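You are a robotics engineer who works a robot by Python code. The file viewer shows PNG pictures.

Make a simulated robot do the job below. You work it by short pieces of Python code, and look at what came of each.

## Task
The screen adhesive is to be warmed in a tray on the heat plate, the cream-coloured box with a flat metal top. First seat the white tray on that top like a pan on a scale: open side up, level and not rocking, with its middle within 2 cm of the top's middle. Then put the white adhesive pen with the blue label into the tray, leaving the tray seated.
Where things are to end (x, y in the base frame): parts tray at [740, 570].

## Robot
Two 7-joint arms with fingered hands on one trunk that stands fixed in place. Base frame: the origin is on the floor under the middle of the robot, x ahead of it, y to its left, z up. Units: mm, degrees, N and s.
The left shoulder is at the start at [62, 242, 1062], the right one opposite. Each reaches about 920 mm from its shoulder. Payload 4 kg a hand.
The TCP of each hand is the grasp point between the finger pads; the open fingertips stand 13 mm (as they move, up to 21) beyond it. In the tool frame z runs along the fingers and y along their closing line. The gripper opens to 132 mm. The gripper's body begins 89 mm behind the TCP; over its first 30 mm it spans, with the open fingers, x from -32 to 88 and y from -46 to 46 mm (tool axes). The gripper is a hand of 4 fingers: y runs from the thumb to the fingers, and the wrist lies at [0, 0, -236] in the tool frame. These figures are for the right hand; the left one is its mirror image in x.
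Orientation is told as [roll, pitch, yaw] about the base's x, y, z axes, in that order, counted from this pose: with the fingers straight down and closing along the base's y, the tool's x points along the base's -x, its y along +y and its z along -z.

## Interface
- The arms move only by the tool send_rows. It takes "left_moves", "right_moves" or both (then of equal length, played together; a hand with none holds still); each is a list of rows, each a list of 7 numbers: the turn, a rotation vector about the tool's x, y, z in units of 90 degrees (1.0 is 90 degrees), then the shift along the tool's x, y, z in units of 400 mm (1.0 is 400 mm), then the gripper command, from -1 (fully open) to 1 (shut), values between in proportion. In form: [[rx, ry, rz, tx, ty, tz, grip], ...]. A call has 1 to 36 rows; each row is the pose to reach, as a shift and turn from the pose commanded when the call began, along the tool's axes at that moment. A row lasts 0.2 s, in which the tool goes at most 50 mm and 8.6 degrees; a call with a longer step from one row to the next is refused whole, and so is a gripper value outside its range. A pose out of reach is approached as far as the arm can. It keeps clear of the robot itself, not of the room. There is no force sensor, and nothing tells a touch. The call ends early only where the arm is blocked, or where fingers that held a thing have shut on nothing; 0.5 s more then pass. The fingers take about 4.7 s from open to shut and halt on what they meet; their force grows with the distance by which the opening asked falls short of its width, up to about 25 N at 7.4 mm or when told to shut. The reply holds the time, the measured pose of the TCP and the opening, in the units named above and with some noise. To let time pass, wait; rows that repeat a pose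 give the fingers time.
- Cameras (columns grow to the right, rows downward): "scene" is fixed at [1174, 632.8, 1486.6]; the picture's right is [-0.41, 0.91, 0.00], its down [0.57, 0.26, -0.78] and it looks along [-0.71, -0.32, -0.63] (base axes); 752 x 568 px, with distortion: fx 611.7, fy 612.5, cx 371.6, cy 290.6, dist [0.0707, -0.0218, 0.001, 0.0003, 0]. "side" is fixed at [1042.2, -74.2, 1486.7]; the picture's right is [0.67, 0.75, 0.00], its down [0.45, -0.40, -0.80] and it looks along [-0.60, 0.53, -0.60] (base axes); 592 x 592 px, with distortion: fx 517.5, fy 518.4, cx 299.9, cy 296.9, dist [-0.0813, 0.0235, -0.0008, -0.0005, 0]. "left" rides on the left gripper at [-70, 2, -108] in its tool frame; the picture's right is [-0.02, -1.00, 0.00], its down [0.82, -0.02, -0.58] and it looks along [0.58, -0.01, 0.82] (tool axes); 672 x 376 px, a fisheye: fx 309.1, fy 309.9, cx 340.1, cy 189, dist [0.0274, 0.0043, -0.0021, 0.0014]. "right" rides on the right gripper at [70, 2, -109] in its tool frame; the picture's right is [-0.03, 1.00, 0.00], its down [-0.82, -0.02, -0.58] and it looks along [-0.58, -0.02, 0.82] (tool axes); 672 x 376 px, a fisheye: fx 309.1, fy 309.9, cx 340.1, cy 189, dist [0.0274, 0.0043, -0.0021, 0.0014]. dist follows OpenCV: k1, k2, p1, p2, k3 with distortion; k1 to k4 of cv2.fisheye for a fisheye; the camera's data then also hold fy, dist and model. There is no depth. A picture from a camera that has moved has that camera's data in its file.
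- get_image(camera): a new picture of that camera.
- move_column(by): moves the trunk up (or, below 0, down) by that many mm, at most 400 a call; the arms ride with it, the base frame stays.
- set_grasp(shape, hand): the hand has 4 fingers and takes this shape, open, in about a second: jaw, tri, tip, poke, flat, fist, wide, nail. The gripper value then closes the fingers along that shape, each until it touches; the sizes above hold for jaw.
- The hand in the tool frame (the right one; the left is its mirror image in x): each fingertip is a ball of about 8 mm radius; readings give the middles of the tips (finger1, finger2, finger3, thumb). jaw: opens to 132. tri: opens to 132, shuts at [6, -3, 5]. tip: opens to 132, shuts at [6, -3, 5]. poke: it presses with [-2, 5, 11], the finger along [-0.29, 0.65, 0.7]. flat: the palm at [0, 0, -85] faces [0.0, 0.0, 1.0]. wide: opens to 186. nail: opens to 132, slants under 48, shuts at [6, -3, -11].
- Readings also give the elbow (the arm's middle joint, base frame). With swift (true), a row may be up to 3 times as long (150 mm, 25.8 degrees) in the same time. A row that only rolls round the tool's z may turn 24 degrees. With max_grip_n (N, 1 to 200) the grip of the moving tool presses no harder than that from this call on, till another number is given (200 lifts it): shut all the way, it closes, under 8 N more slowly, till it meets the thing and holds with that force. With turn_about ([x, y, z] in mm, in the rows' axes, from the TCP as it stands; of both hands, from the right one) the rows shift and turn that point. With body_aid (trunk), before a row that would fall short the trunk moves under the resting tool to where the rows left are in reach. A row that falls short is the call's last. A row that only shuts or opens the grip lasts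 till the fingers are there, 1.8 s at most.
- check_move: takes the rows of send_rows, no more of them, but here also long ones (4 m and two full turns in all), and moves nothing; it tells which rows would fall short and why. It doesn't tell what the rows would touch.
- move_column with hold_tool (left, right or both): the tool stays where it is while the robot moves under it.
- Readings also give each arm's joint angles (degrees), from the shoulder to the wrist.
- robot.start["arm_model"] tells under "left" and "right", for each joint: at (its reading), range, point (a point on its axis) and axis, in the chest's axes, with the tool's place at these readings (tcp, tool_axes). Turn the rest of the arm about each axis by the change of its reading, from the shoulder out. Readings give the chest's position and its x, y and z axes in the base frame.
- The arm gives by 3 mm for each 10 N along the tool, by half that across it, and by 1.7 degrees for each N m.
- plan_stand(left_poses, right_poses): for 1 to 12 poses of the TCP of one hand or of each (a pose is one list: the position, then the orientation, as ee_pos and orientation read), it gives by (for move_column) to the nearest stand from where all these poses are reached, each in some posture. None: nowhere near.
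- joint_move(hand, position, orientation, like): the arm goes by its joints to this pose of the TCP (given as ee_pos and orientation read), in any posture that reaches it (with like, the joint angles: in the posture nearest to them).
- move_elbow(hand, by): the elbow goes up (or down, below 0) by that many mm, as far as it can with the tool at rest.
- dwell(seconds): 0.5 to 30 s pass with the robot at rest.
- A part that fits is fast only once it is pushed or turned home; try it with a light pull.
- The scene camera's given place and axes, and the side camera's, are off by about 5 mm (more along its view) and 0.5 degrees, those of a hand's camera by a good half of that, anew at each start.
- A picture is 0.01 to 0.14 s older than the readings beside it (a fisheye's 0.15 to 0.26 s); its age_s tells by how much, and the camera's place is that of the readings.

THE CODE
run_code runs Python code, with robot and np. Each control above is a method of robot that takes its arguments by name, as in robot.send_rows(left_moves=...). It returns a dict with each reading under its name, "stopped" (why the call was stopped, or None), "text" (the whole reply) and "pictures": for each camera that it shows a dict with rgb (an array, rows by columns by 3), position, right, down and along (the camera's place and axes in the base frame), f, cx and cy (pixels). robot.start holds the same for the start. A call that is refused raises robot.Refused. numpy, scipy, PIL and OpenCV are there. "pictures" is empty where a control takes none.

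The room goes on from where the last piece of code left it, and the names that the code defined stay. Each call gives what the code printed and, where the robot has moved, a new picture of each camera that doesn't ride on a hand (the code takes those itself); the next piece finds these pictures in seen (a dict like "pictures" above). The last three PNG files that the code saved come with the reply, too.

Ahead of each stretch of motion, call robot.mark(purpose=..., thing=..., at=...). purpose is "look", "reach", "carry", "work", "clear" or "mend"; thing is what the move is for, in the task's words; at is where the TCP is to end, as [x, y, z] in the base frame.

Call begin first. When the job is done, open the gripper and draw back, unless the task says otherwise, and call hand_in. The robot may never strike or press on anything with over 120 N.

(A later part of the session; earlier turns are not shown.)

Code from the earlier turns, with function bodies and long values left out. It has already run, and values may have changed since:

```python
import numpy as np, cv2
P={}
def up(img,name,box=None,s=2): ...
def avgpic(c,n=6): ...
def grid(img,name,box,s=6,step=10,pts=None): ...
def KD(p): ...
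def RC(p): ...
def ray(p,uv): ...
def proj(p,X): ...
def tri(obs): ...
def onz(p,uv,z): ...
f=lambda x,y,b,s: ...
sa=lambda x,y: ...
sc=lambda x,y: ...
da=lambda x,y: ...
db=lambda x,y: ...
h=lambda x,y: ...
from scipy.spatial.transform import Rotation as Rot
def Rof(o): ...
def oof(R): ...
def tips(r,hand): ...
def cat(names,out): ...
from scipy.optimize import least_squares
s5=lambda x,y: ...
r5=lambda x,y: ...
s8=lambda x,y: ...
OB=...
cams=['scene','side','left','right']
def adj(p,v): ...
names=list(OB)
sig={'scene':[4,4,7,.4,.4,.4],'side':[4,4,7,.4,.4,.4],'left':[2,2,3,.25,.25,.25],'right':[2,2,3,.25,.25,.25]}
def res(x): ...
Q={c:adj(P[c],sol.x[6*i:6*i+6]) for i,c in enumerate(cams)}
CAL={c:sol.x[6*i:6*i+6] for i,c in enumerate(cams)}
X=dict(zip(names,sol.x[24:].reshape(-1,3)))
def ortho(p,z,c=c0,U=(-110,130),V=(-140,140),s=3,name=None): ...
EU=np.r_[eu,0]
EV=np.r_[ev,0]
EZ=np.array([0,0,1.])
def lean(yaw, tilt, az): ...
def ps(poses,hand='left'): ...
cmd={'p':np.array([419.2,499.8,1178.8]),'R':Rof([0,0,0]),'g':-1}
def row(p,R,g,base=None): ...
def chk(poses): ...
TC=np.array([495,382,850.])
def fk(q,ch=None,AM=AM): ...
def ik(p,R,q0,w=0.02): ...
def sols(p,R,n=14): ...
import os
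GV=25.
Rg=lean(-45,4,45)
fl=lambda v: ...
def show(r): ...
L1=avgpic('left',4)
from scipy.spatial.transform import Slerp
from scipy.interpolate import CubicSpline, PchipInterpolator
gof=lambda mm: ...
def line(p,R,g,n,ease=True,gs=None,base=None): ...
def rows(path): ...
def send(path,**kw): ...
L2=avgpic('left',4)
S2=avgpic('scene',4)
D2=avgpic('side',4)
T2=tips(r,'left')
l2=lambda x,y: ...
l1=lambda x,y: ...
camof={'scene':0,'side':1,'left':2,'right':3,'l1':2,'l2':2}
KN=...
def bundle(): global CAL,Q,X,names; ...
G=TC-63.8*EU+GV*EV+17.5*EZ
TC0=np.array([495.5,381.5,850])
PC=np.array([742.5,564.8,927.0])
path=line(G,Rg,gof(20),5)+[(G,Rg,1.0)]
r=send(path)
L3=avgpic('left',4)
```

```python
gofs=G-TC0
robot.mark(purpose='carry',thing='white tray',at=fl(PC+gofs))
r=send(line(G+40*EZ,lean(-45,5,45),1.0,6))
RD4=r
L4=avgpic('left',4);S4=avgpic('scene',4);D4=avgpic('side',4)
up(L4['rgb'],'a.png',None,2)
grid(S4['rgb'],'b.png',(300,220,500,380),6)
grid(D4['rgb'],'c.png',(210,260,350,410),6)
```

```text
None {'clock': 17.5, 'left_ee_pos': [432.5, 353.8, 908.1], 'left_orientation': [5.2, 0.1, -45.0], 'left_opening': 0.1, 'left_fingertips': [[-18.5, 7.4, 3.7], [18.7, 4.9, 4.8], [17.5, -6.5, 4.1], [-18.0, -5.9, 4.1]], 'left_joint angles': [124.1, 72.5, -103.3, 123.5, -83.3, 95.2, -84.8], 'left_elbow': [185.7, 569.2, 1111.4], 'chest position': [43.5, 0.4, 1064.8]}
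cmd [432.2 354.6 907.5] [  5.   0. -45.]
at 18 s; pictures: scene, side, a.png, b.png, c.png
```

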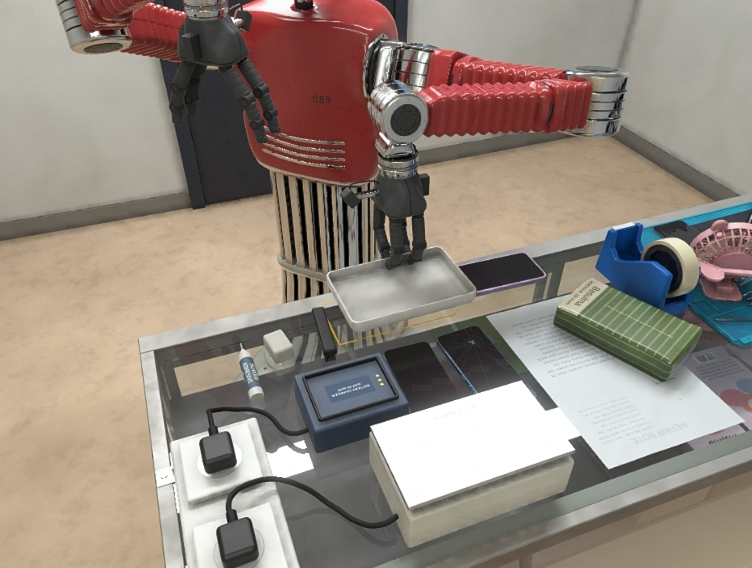

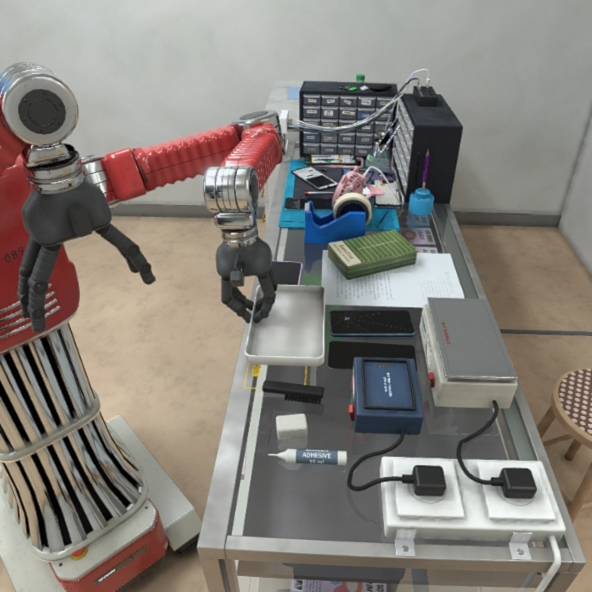

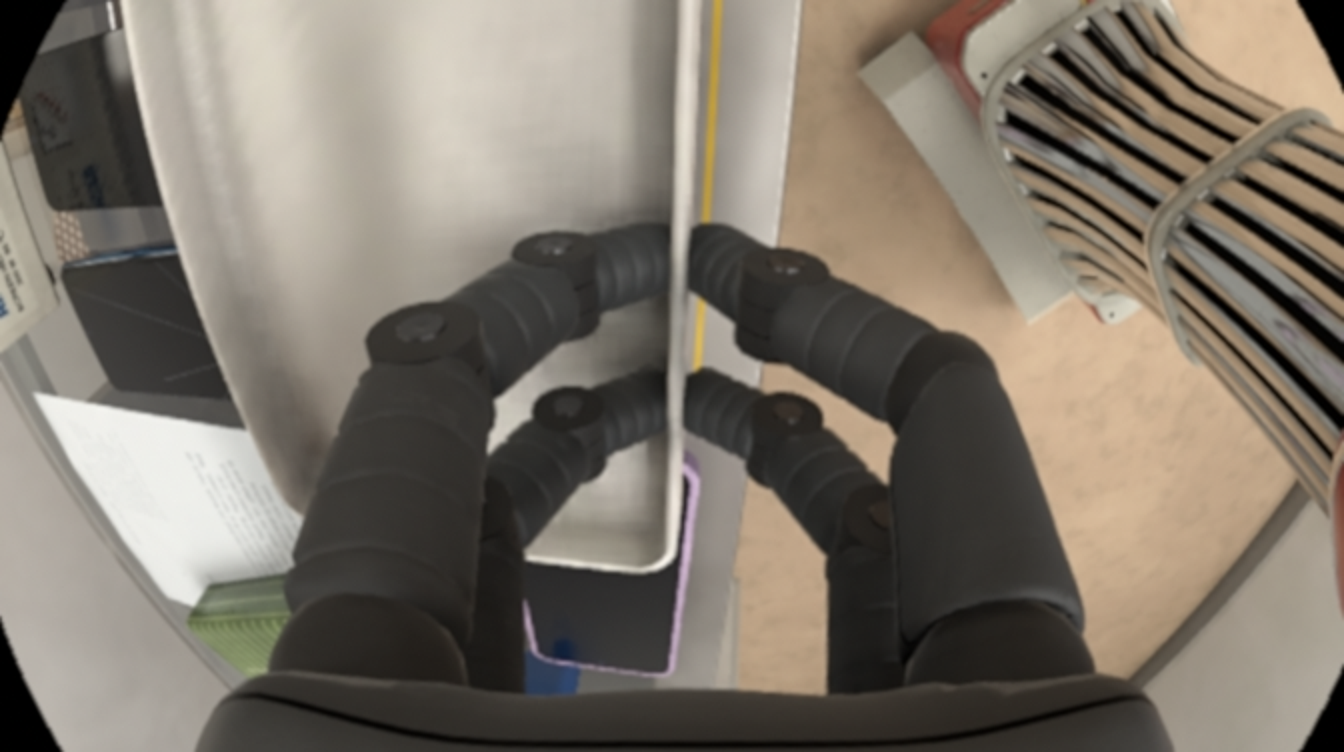

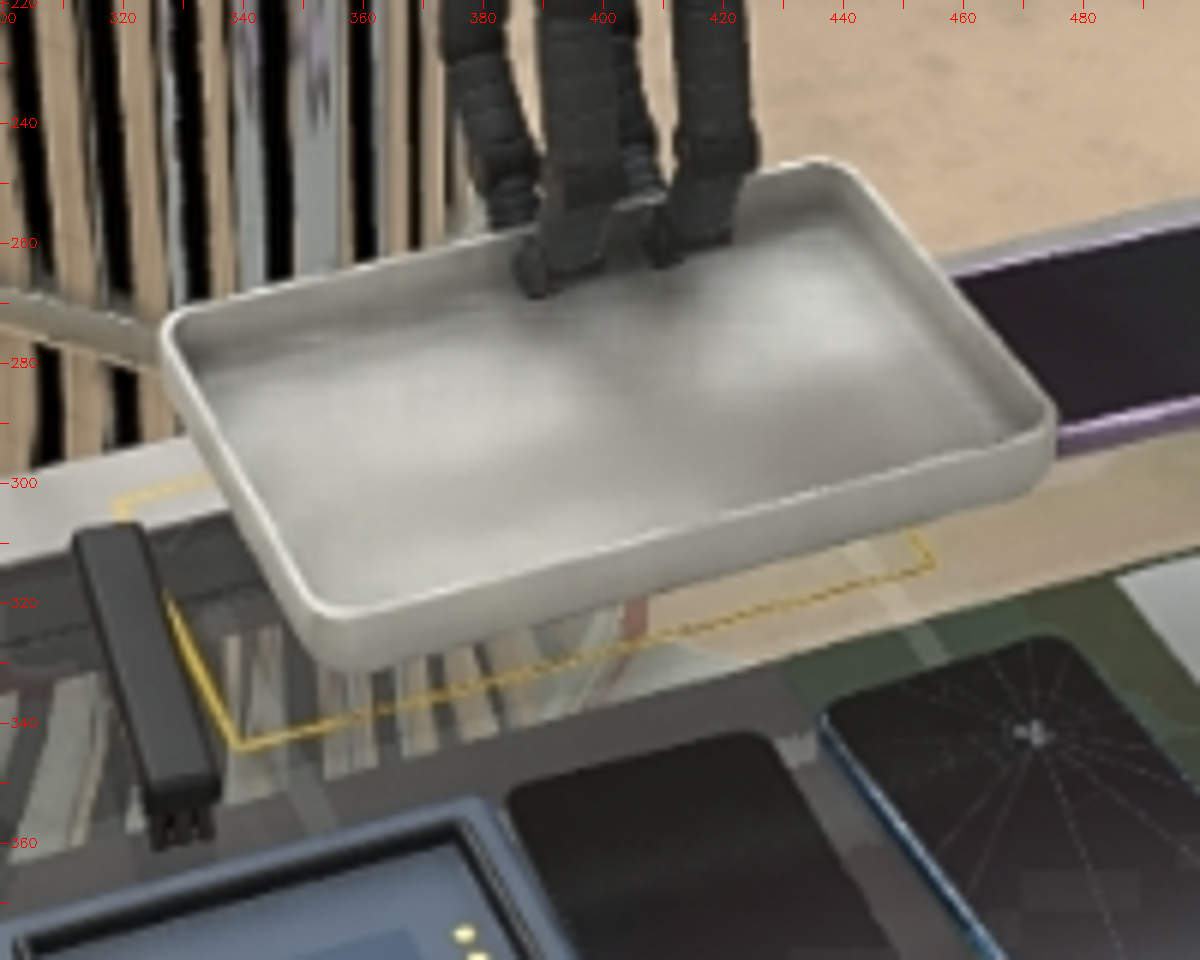

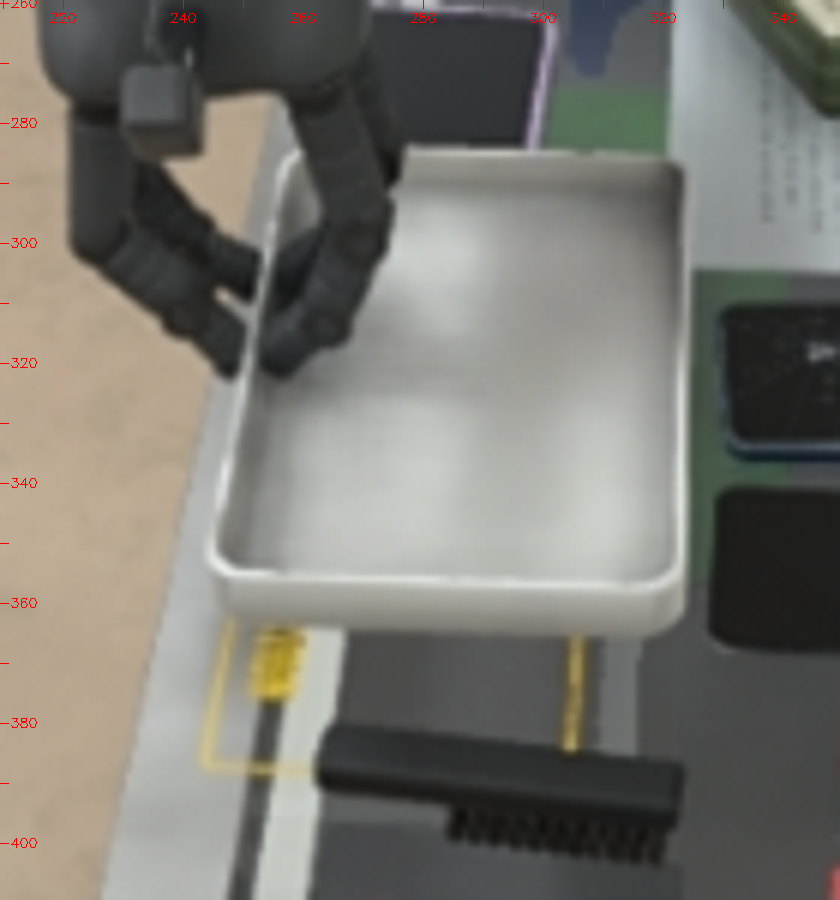

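```python
sS=lambda x,y:f(x,y,(300,220),6); dD=lambda x,y:f(x,y,(210,260),6)
cs=[tri([(Q['scene'],sS(*a)),(Q['side'],dD(*b))]) for a,b in [((169,320),(217,563)),((325,610),(670,577)),((1050,418),(681,163)),((835,161),(292,155))]]
for c in cs:print(c)
print(np.mean([c[0] for c in cs],0))
print('charger top',tri([(Q['scene'],s8(882,880)),(Q['side'],db(243,905))]))
def spline(way,n,g=None,ease=True):
    # way: list of (p,R); smooth path from cmd through them
    Pp=np.array([cmd['p']]+[np.array(w[0],float) for w in way]);Rs=Rot.from_matrix([cmd['R']]+[w[1] for w in way])
    d=np.r_[0,np.cumsum(np.linalg.norm(np.diff(Pp,axis=0),axis=1))];d/=d[-1]
    sp=PchipInterpolator(d,Pp);sl=Slerp(d,Rs);out=[]
    for i in range(1,n+1):
        t=i/n;s=min(1,t*t*(3-2*t)) if ease else t
        out.append((sp(s),sl(s).as_matrix(),cmd['g'] if g is None else (g(s) if callable(g) else g)))
    return out
PL=PC+gofs
R5=lean(-45,5,45);R6=lean(-45,6,45)
dirn=(PL-G)*[1,1,0];dirn/=np.linalg.norm(dirn)
path=spline([(G+25*dirn+85*EZ,R5),(G+110*dirn+108*EZ,R6),(PL-70*dirn+28*EZ,R6),(PL+12*EZ,R6)],20)
for x in path:print(x[0].round(1))
print(robot.check_move(left_moves=rows(path+[(PL,R5,1.)]))['text'])
```

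```text
(array([520.6, 271.1, 912.2]), [0.6, 0.6])
(array([607.7, 356.6, 914.3]), [0.3, 0.3])
(array([471.8, 491.4, 914.8]), [0.6, 0.6])
(array([383.1, 405.1, 911.7]), [0.0, 0.0])
[495.8  381.05 913.25]
charger top (array([772.4, 388.5, 902. ]), [0.1, 0.1])
[432.8 355.  910.2]
[434.8 356.5 917.9]
[438.6 359.3 929.4]
[444.6 363.8 942.5]
[453.  370.  953.1]
[465.7 379.5 961.2]
[483.3 392.5 968.6]
[503.7 407.7 973.9]
[524.2 422.8 975.5]
[544.4 437.8 975.3]
[564.8 453.  974.9]
[584.9 467.9 974.3]
[604.1 482.1 973.5]
[621.9 495.3 972.6]
[637.9 507.2 970.4]
[651.8 517.5 966.6]
[663.2 526.  962.6]
[671.8 532.4 959.3]
[677.3 536.4 957.2]
[679.2 537.9 956.5]
every row is in reach
left fingertips at the last pose, as now bent (base frame): [[697.0, 530.0, 941.0], [671.0, 555.0, 941.0], [662.0, 547.0, 940.0], [688.0, 521.0, 940.0]]
at 18 s; pictures: scene, side
```

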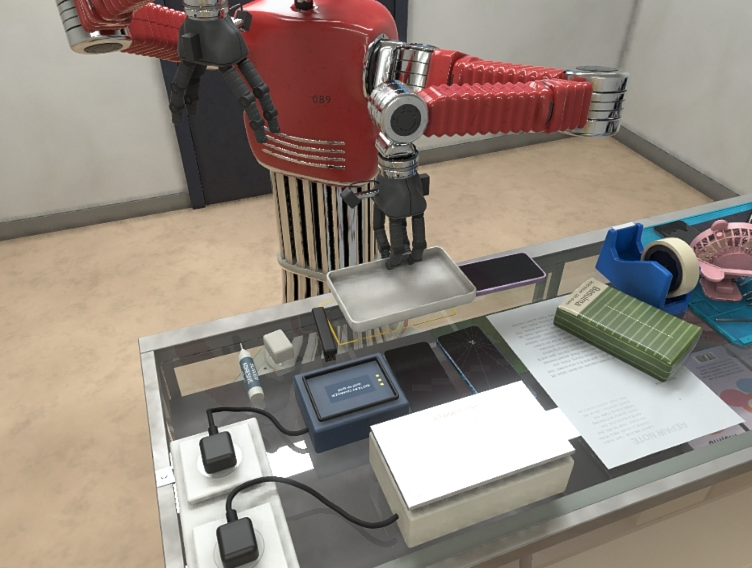

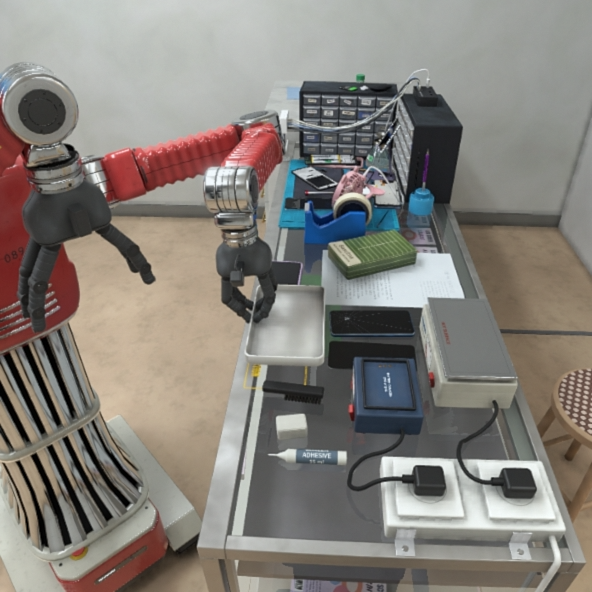

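```python
PL=np.array([741.5,566,927])+gofs
R55=lean(-45,5.5,45)
robot.mark(purpose='carry',thing='white tray',at=fl(PL))
path=spline([(G+25*dirn+85*EZ,R5),(G+110*dirn+108*EZ,R55),(PL-70*dirn+28*EZ,R55),(PL+11*EZ,R55)],20)
t=robot.check_move(left_moves=rows(path+[(PL,lean(-45,4.6,45),1.)]))['text'];print(t)
if t.startswith('every'):
    r=send(path);RD5=r
    L5=avgpic('left',4);S5=avgpic('scene',4);D5=avgpic('side',4)
    up(L5['rgb'],'a.png',None,2)
    grid(S5['rgb'],'b.png',(350,330,600,560),5)
    grid(D5['rgb'],'c.png',(390,260,550,420),6)
```

```text
every row is in reach
left fingertips at the last pose, as now bent (base frame): [[696.0, 532.0, 941.0], [670.0, 556.0, 941.0], [662.0, 548.0, 940.0], [687.0, 522.0, 940.0]]
None {'clock': 22.0, 'left_ee_pos': [678.9, 538.9, 953.2], 'left_orientation': [5.6, 0.2, -44.9], 'left_opening': 0.1, 'left_fingertips': [[-18.5, 7.4, 3.7], [18.7, 4.9, 4.8], [17.5, -6.5, 4.1], [-18.0, -5.9, 4.1]], 'left_joint angles': [114.3, 38.0, -100.7, 28.6, -86.5, 95.2, -145.3], 'left_elbow': [348.7, 435.9, 1130.5], 'chest position': [43.6, 0.6, 1064.9]}
cmd [678.2 539.1 955.5] [  5.5   0.  -45. ]
at 22 s; pictures: scene, side, a.png, b.png, c.png
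```

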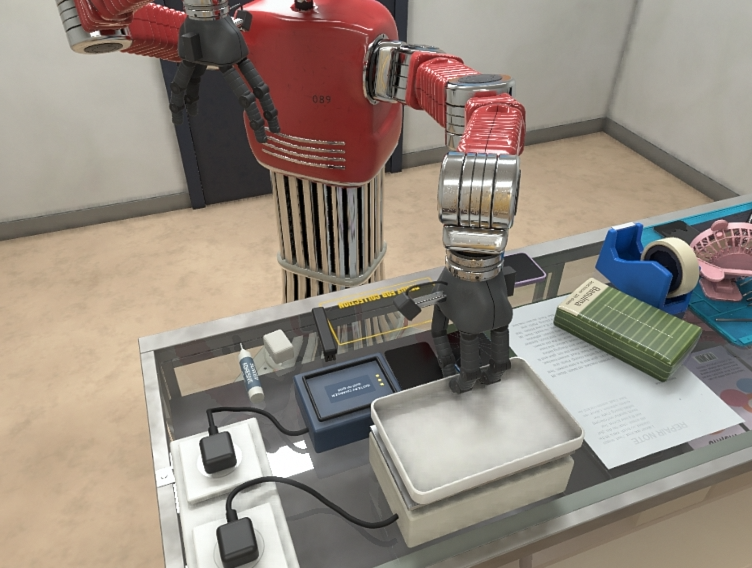

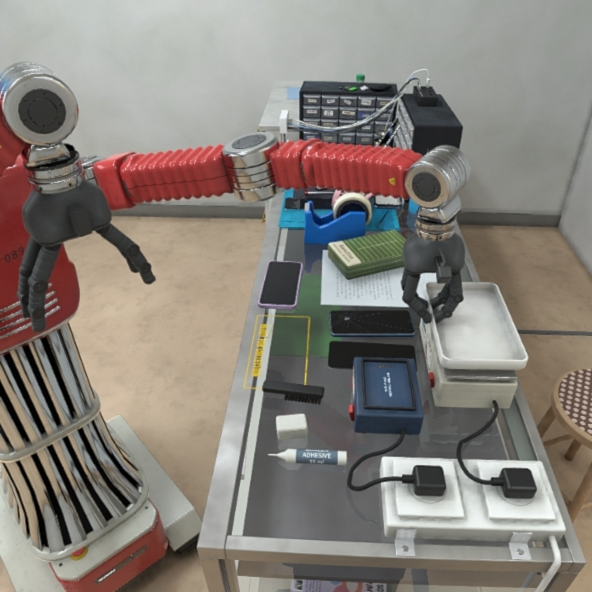

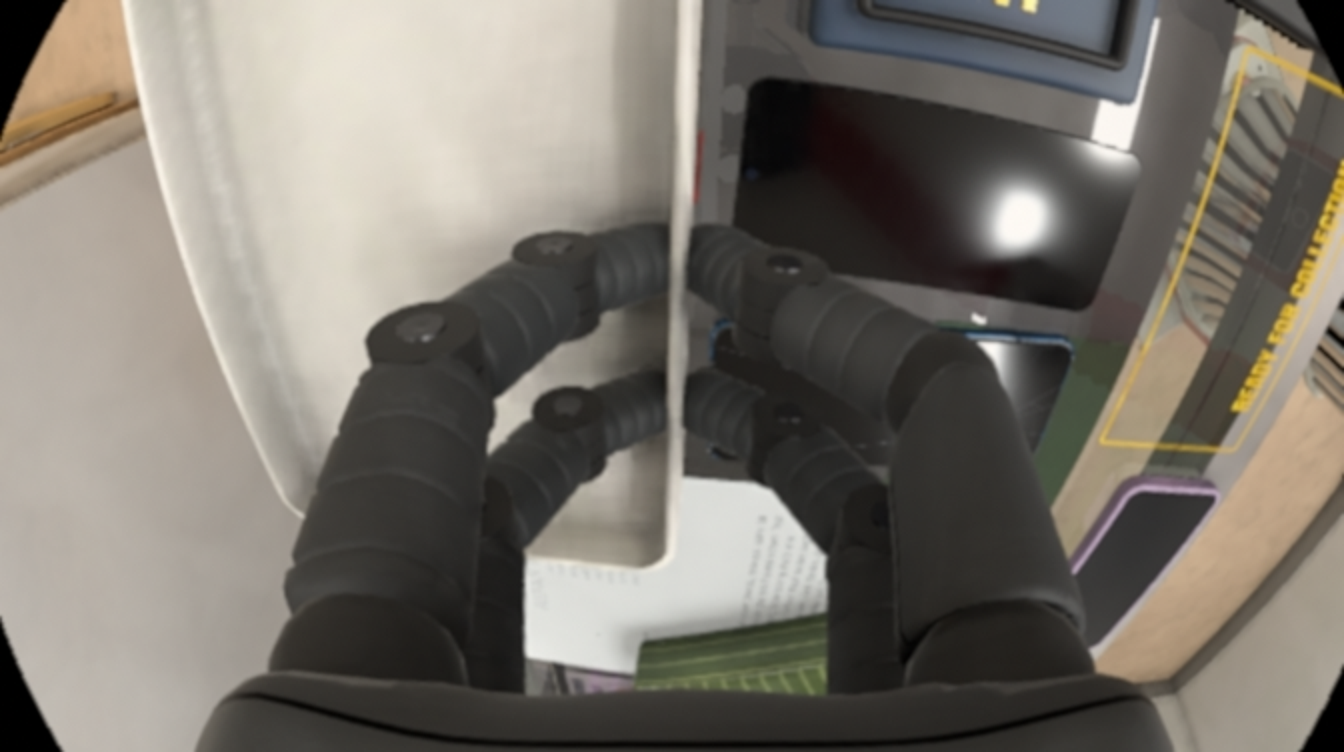

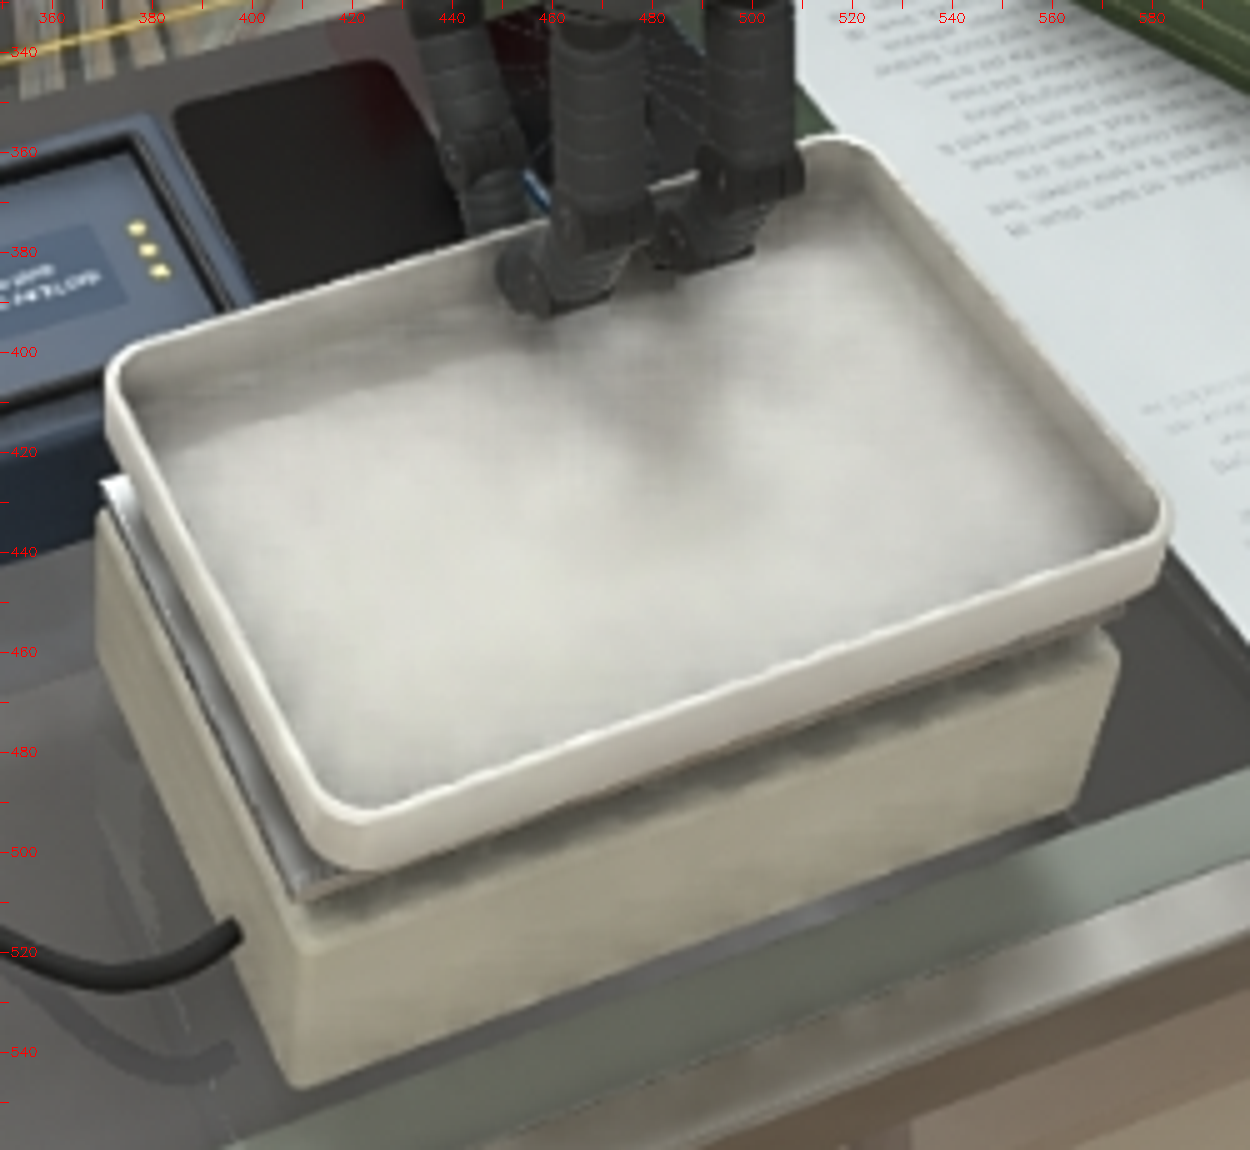

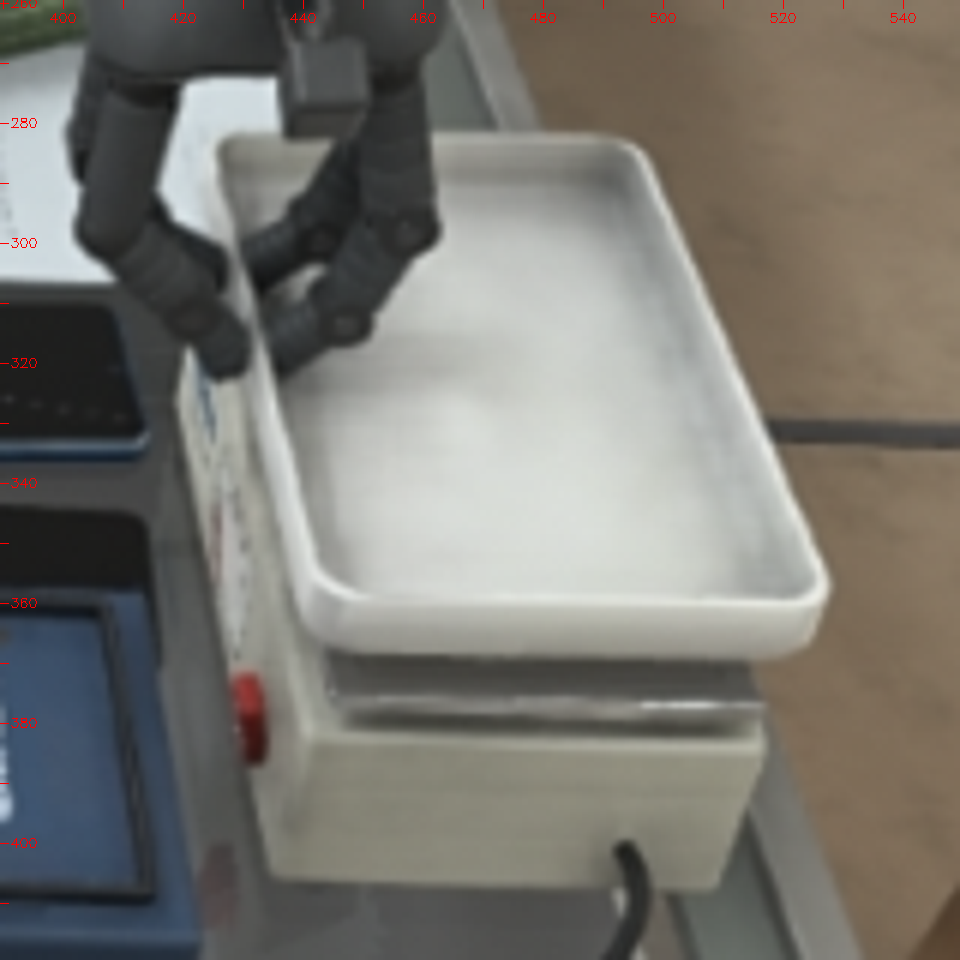

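```python
sS=lambda x,y:f(x,y,(350,330),5); dD=lambda x,y:f(x,y,(390,260),6)
cs=[tri([(Q['scene'],sS(*a)),(Q['side'],dD(*b))]) for a,b in [((117,361),(328,590)),((339,810),(815,594)),((1162,524),(631,146)),((860,143),(226,142))]]
for c in cs:print(c)
print(np.mean([c[0] for c in cs],0))
ortho(adj(S5,CAL['scene']),959,c=PC[:2],U=(-100,100),V=(-130,130),name='t1.png');ortho(adj(D5,CAL['side']),959,c=PC[:2],U=(-100,100),V=(-130,130),name='t2.png');cat(['t1.png','t2.png'],'a.png');os.remove('t1.png');os.remove('t2.png')
```

```text
(array([766.1, 455.3, 958.3]), [0.8, 0.8])
(array([851.7, 540.7, 960.4]), [0.1, 0.1])
(array([718. , 675. , 962.2]), [0.1, 0.1])
(array([632.2, 591.8, 959.5]), [1.1, 1.1])
[742.  565.7 960.1]
at 22 s; pictures: a.png
```

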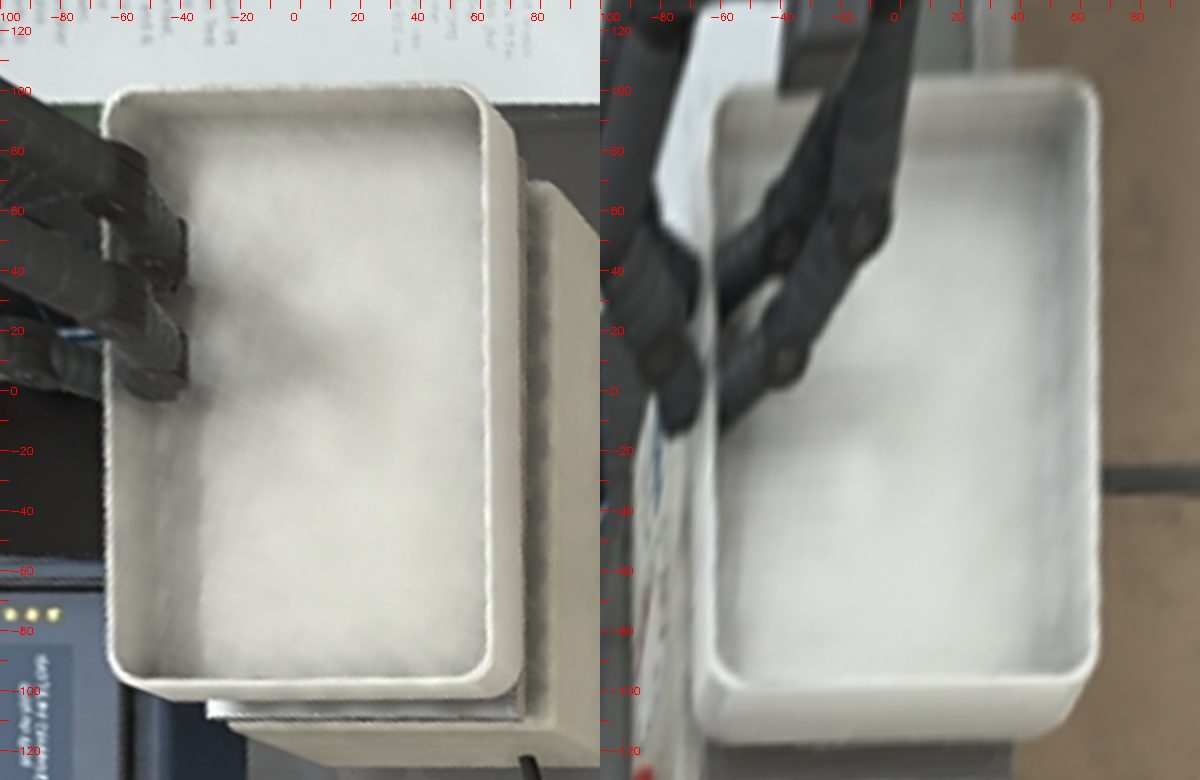

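```python
R46=lean(-45,4.6,45)
PD=cmd['p']-10.3*EZ
robot.mark(purpose='carry',thing='white tray',at=fl(PD))
r=send(line(PD,R46,1.0,5))
robot.mark(purpose='clear',thing='white tray',at=fl(PD))
r=send([(PD,R46,gof(32))]);RD6=r
L6=avgpic('left',4);S6=avgpic('scene',4);D6=avgpic('side',4)
up(L6['rgb'],'a.png',None,2)
grid(S6['rgb'],'b.png',(350,330,600,560),5)
grid(D6['rgb'],'c.png',(390,260,550,420),6)
```

```text
None {'clock': 23.3, 'left_ee_pos': [678.2, 539.1, 944.0], 'left_orientation': [4.7, 0.1, -44.9], 'left_opening': 0.1, 'left_fingertips': [[-18.5, 7.4, 3.7], [18.7, 4.9, 4.8], [17.5, -6.5, 4.1], [-18.0, -5.9, 4.1]], 'left_joint angles': [113.2, 37.8, -100.4, 27.7, -86.0, 94.9, -145.9], 'left_elbow': [352.3, 431.9, 1127.7], 'chest position': [43.9, 0.5, 1064.8]}
cmd [678.2 539.1 945.2] [  4.6   0.  -45. ]
None {'clock': 24.9, 'left_ee_pos': [677.9, 538.1, 944.8], 'left_orientation': [4.8, 0.1, -44.9], 'left_opening': 31.1, 'left_fingertips': [[-17.6, 24.2, 5.6], [18.4, 24.3, 5.4], [18.6, -24.2, 5.0], [-18.2, -23.3, 4.7]], 'left_joint angles': [113.3, 37.9, -100.4, 27.8, -86.1, 94.9, -145.8], 'left_elbow': [352.3, 431.9, 1127.7], 'chest position': [43.7, 0.5, 1064.8]}
cmd [678.2 539.1 945.2] [  4.6   0.  -45. ]
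at 25 s; pictures: scene, side, a.png, b.png, c.png
```

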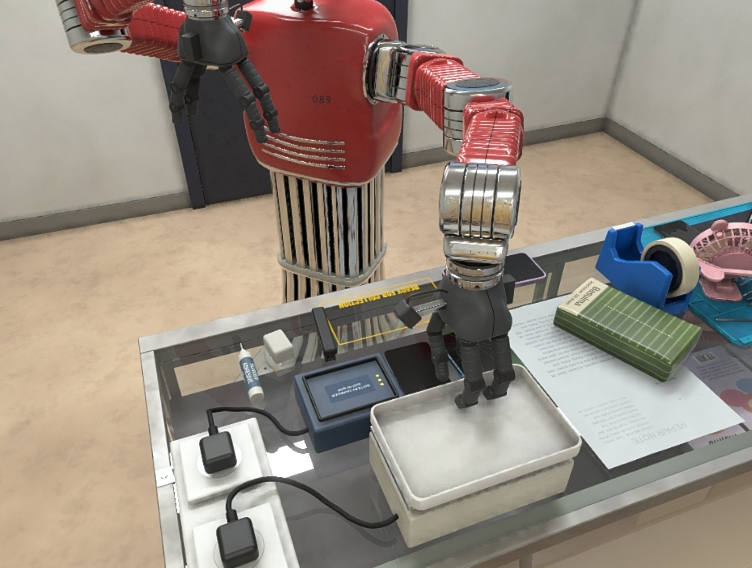

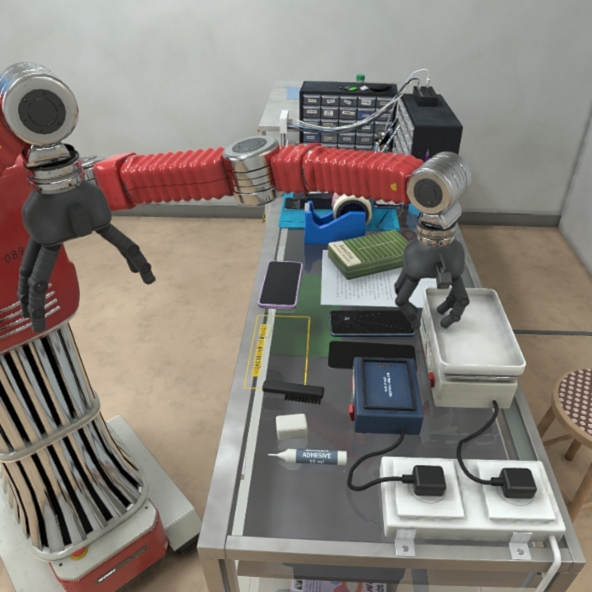

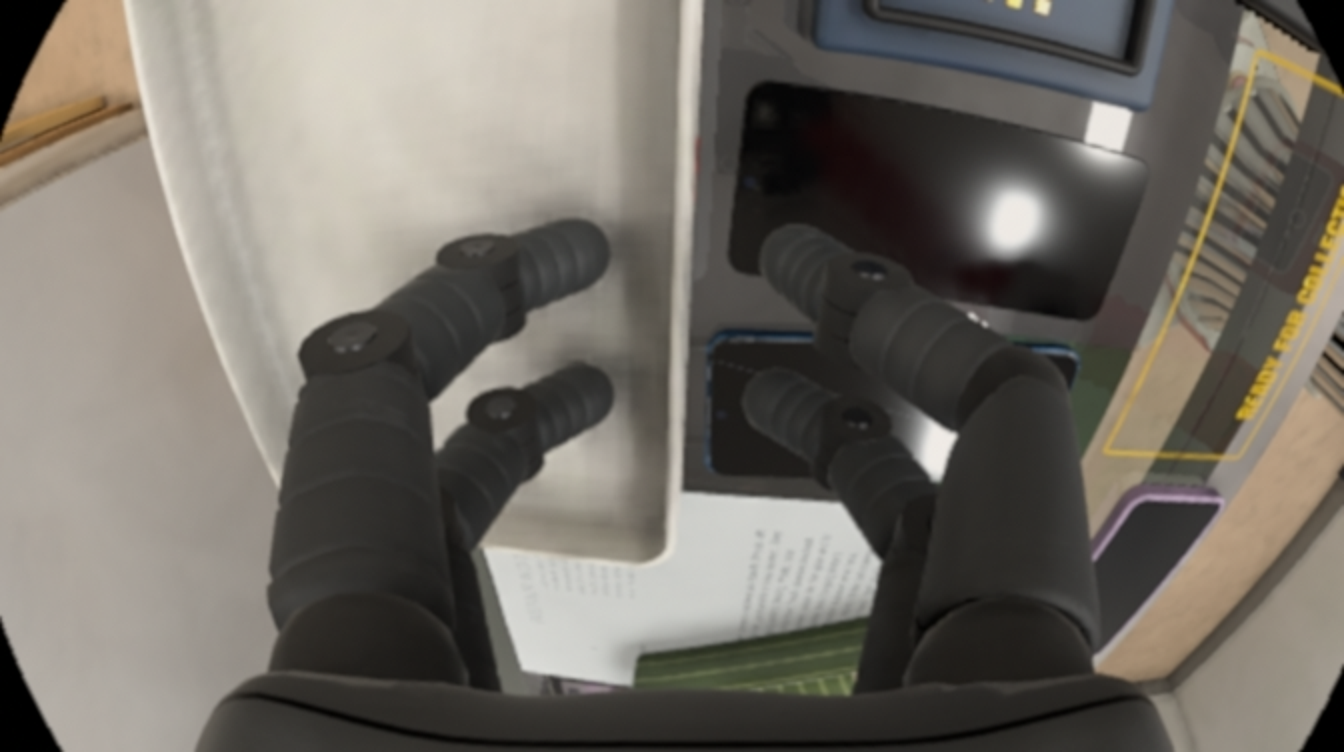

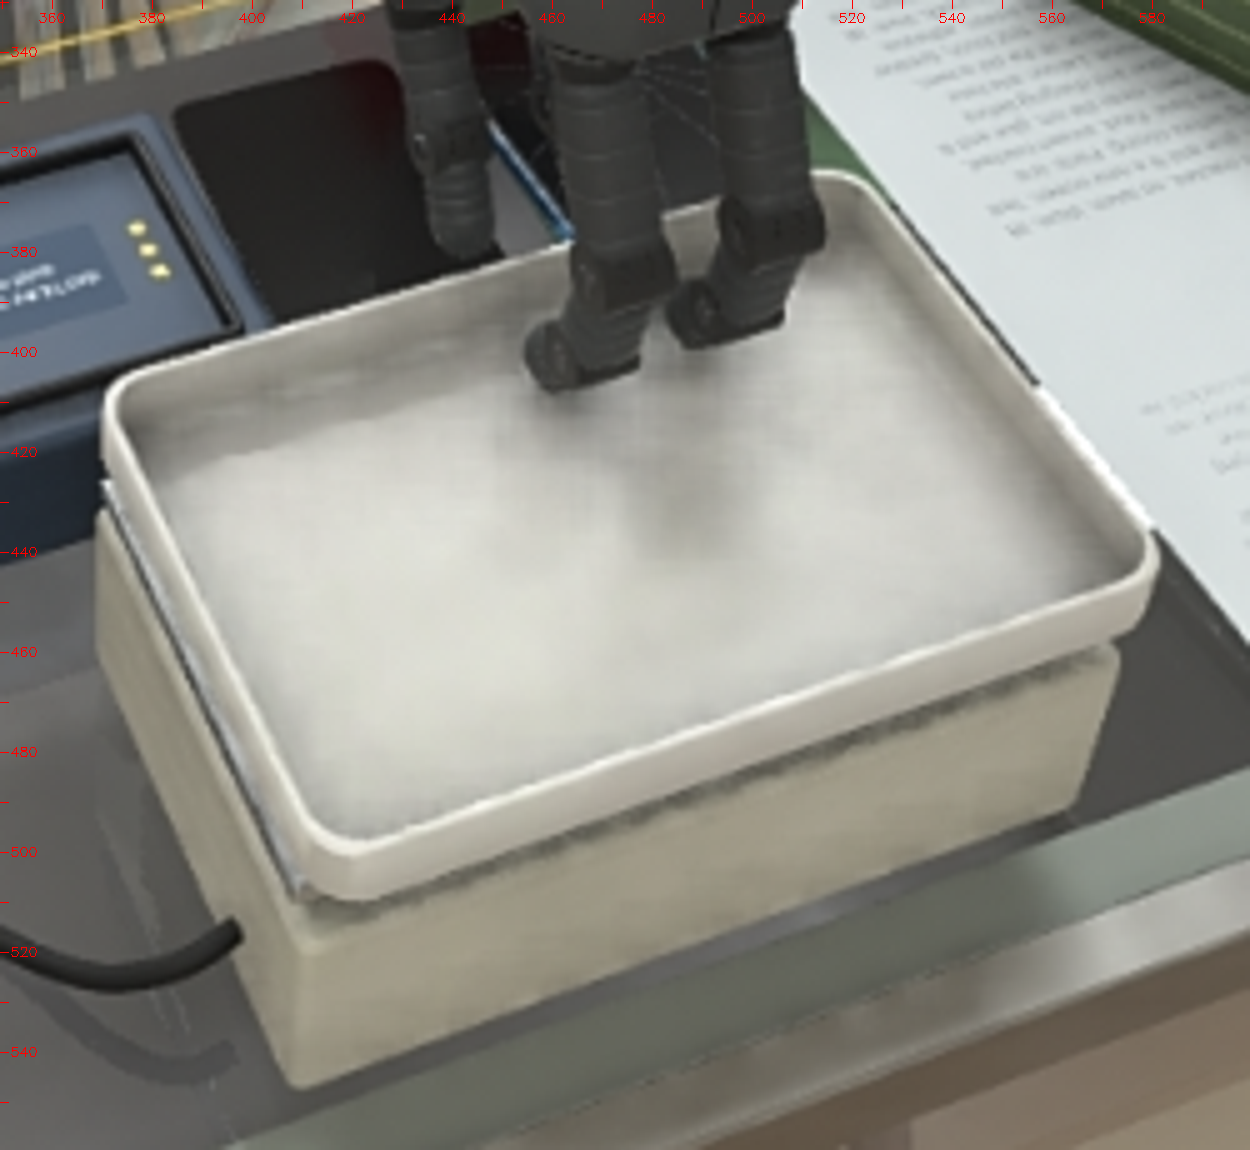

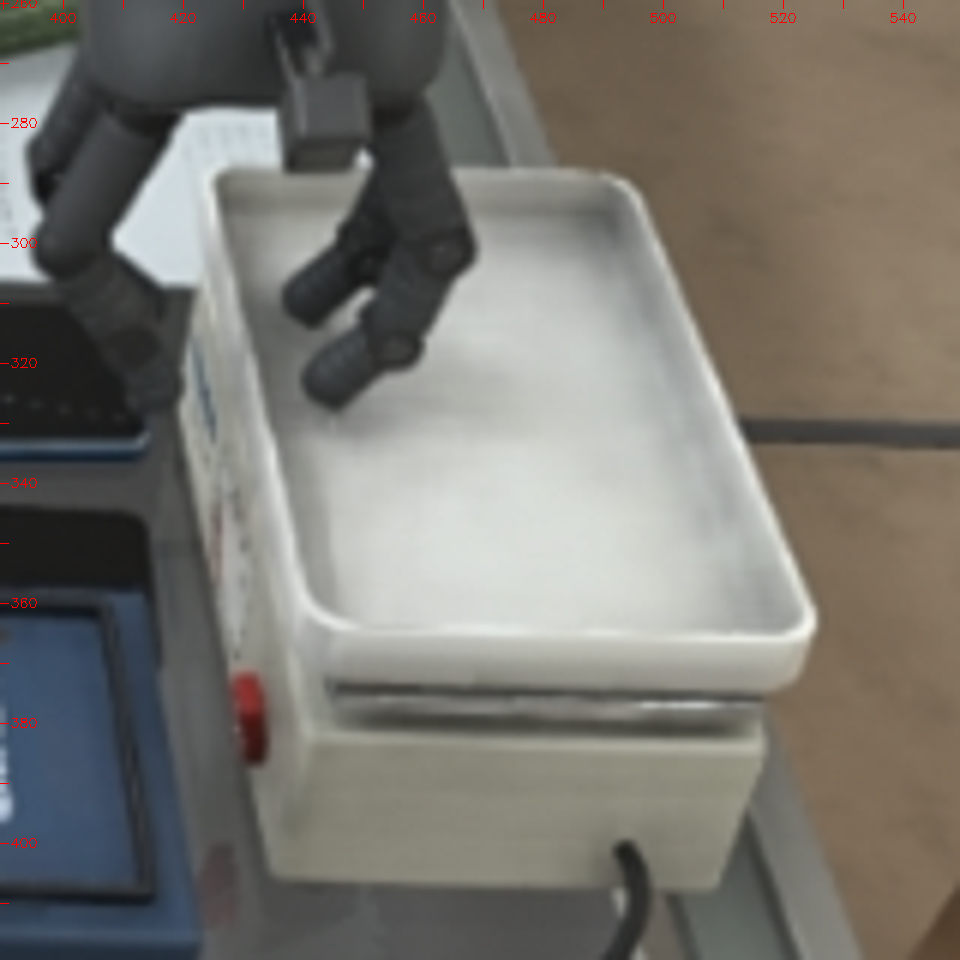

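```python
cs=[tri([(Q['scene'],sS(*a)),(Q['side'],dD(*b))]) for a,b in [((115,391),(321,621)),((333,843),(801,628)),((1152,562),(622,181)),((855,177),(221,177))]]
for c in cs:print(c)
print(np.mean([c[0] for c in cs],0))
B=np.array([EU,EV,EZ]);pc3=np.array([705,240,850.])
for a,b in [((427,211),(278,998)),((565,155),(448,983)),((660,287),(460,1068)),((521,348),(288,1087))]:
    x,e=tri([(Q['scene'],s8(*a)),(Q['side'],da(*b))]);print('block',(B@(x-pc3)).round(1),e)
x,e=tri([(Q['scene'],s8(379,705)),(Q['side'],da(699,1247))]);print('pen end',(B@(x-pc3)).round(1),e,'tip',B@(X['pentip']-pc3))
# pen diameter
for p,a,b in ((Q['side'],da(520,1199),da(520,1283)),(Q['scene'],s8(325,716),s8(432,692))):
    o,d1=ray(p,a);o,d2=ray(p,b);print('dia',np.linalg.norm(d1-d2)*np.linalg.norm(x-o))
Lq=adj(L6,CAL['left']);Rt=Rof(RD6['left_orientation']);pt=np.array(RD6['left_ee_pos'])
for nm,uv,xx in (('f1 distal',(478,249),-28),('f1 mid',(352,340),-30),('th distal',(869,270),-28)):
    o,d=ray(Lq,h(*uv));o=Rt.T@(o-pt);d=Rt.T@d;print(nm,(o+d*(xx-o[0])/d[0]).round(1))
for nm,a,b,c in (('f1 distal',(478,249),(398,350),(542,357)),('f1 mid',(352,340),(446,253),(590,280))):
    x,e=tri([(Lq,h(*a)),(Q['side'],dD(*b)),(Q['scene'],sS(*c))]);print(nm,(Rt.T@(x-pt)).round(1),e)
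print('charger corner',B@(onz(Q['side'],da(750,1092),850)-pc3),'switch',B@(onz(Q['side'],da(715,935),885)-pc3))
```

```text
(array([766.3, 454.9, 948.1]), [0.8, 0.8])
(array([851.6, 540.1, 948.9]), [0.3, 0.3])
(array([717.8, 675.6, 949.3]), [0.0, 0.0])
(array([632. , 592.2, 947.1]), [1.6, 1.6])
[741.925 565.7   948.35 ]
block [-45.6  37.1  34.9] [10.3, 10.3]
block [-11.5  47.4  54.1] [6.7, 6.7]
block [-10.5  58.8  14.2] [10.7, 10.7]
block [-46.9  49.   -9.5] [7.2, 7.2]
pen end [53.7 -1.8 10.1] [0.1, 0.1] tip [-59.1417817   -1.29066725  10.11069183]
dia 19.53590520113463
dia 17.806765035599025
f1 distal [-28.   37.6 -13.7]
f1 mid [-30.   45.7 -47.3]
th distal [-28.  -29.9 -18.2]
f1 distal [-29.5  38.4 -12.7] [1.9, 0.8, 1.9]
f1 mid [-26.9  49.1 -43.1] [0.5, 0.5, 0.1]
charger corner [68.09438303 53.66940469  0.        ] switch [57.62920267 74.88260813 35.        ]
at 25 s; pictures: none, as the robot has not moved
```

```python
for a,b in [((427,211),(288,1087)),((565,155),(278,998)),((660,287),(448,983)),((521,348),(460,1068))]:
    x,e=tri([(Q['scene'],s8(*a)),(Q['side'],da(*b))]);print('block',(B@(x-pc3)).round(1),e)
PG=pc3+20*EU-1.6*EV+15.5*EZ
Rp=lean(44.7,0,45)
print(PG)
def path_to_pen():
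    way=[(cmd['p']+30*EZ-2*EU,lean(-45,8,45)),(cmd['p']+np.array([-8,-35,50]),lean(-33,7,40)),(np.array([690,370,990.]),lean(8,3,20)),(PG+np.array([-3,25,100]),lean(40,0,45)),(PG+55*EZ,Rp)]
    return spline(way,22)
path=path_to_pen()
for x in path:print(x[0].round(1),oof(x[1]).round(1))
print(robot.check_move(left_moves=rows(path+[(PG,Rp,cmd['g'])]))['text'])
TP=np.array([742,565.7,929.5])
for u,v in ((0,10),(-10,15),(-15,15)):
  for t in (14,17,20,23):
    pp=TP+u*EU+v*EV+20*EZ
    print(u,v,t,robot.check_move(left_moves=rows(path[1::2]+[(PG,Rp,1),(PG+110*EZ,Rp,1),(pp+35*EZ-[10,40,0],lean(-40,t,45),1),(pp+10*EZ,lean(-45,t,45),1),(pp,lean(-45,t,45),1)]))['text'].split('\n')[0][:170])
```

```text
block [-47.4  31.3  22.6] [0.0, 0.0]
block [-52.3  58.6  23.4] [0.2, 0.2]
block [-9.8 64.9 25.2] [0.4, 0.4]
block [-5.4 38.5 23.9] [0.1, 0.1]
[720.27350647 253.01076477 865.5       ]
[678.2 539.1 947.8] [  4.8   0.  -45. ]
[678.1 538.9 954.9] [  5.5   0.  -45. ]
[677.6 538.5 965.2] [  6.6   0.  -45. ]
[676.7 537.5 975.9] [  8.   -0.1 -44.7]
[673.9 527.9 986.7] [  7.5  -0.9 -40. ]
[670.4 508.6 994.8] [  6.9  -1.8 -34.5]
[670.6 489.8 995.1] [  6.1  -2.4 -28.4]
[672.4 468.7 994.8] [  5.1  -2.7 -21.8]
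[675.6 445.7 994.1] [  4.1  -3.  -14.9]
[679.8 421.4 993.1] [ 3.  -3.1 -7.7]
[684.5 396.9 991.8] [ 1.9 -3.1 -0.3]
[689.4 373.  990.2] [ 0.8 -3.   7. ]
[695.3 349.4 987.8] [ 0.4 -2.4 14.7]
[702.9 325.7 983.4] [ 0.1 -1.7 22.1]
[710.1 304.4 977.5] [ 0.  -1.  29.1]
[715.3 287.3 970.7] [-0.  -0.4 35.7]
[717.7 275.1 963.2] [ 0.   0.  40.4]
[719.  266.3 952.1] [ 0.   0.  41.9]
[719.8 260.1 939.8] [ 0.   0.  43.1]
[720.2 256.  929.5] [ 0.   0.  43.9]
[720.3 253.7 922.8] [ 0.   0.  44.5]
[720.3 253.  920.5] [ 0.   0.  44.7]
every row is in reach
left fingertips at the last pose, as now bent (base frame): [[716.0, 283.0, 861.0], [691.0, 257.0, 861.0], [724.0, 223.0, 861.0], [750.0, 249.0, 861.0]]
0 10 14 left hand would fall short: row 14, 15, 16 (row 14: the arm is stretched; short by 20.0 mm and 6.0 degrees; no clear posture reaches the last pose from here; it does with
0 10 17 left hand would fall short: row 15, 16 (row 15: the arm is stretched; short by 31.0 mm and 3.0 degrees; no clear posture reaches the last pose from here; it does with the
0 10 20 left hand would fall short: row 15 (row 15: the arm is stretched; short by 3.0 mm and 0.0 degrees; another posture of the arm reaches the last pose; with body_aid the rob
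0 10 23 every row is in reach
-10 15 14 left hand would fall short: row 15, 16 (row 15: the arm is stretched; short by 31.0 mm and 3.0 degrees; no clear posture reaches the last pose from here; it does with the
-10 15 17 left hand would fall short: row 15 (row 15: the arm is stretched; short by 4.0 mm and 0.0 degrees; another posture of the arm reaches the last pose; with body_aid the rob
-10 15 20 every row is in reach
-10 15 23 every row is in reach
-15 15 14 left hand would fall short: row 15, 16 (row 15: the arm is stretched; short by 20.0 mm and 2.0 degrees; no clear posture reaches the last pose from here; it does with the
-15 15 17 every row is in reach
-15 15 20 every row is in reach
-15 15 23 every row is in reach
at 25 s; pictures: scene, side
```

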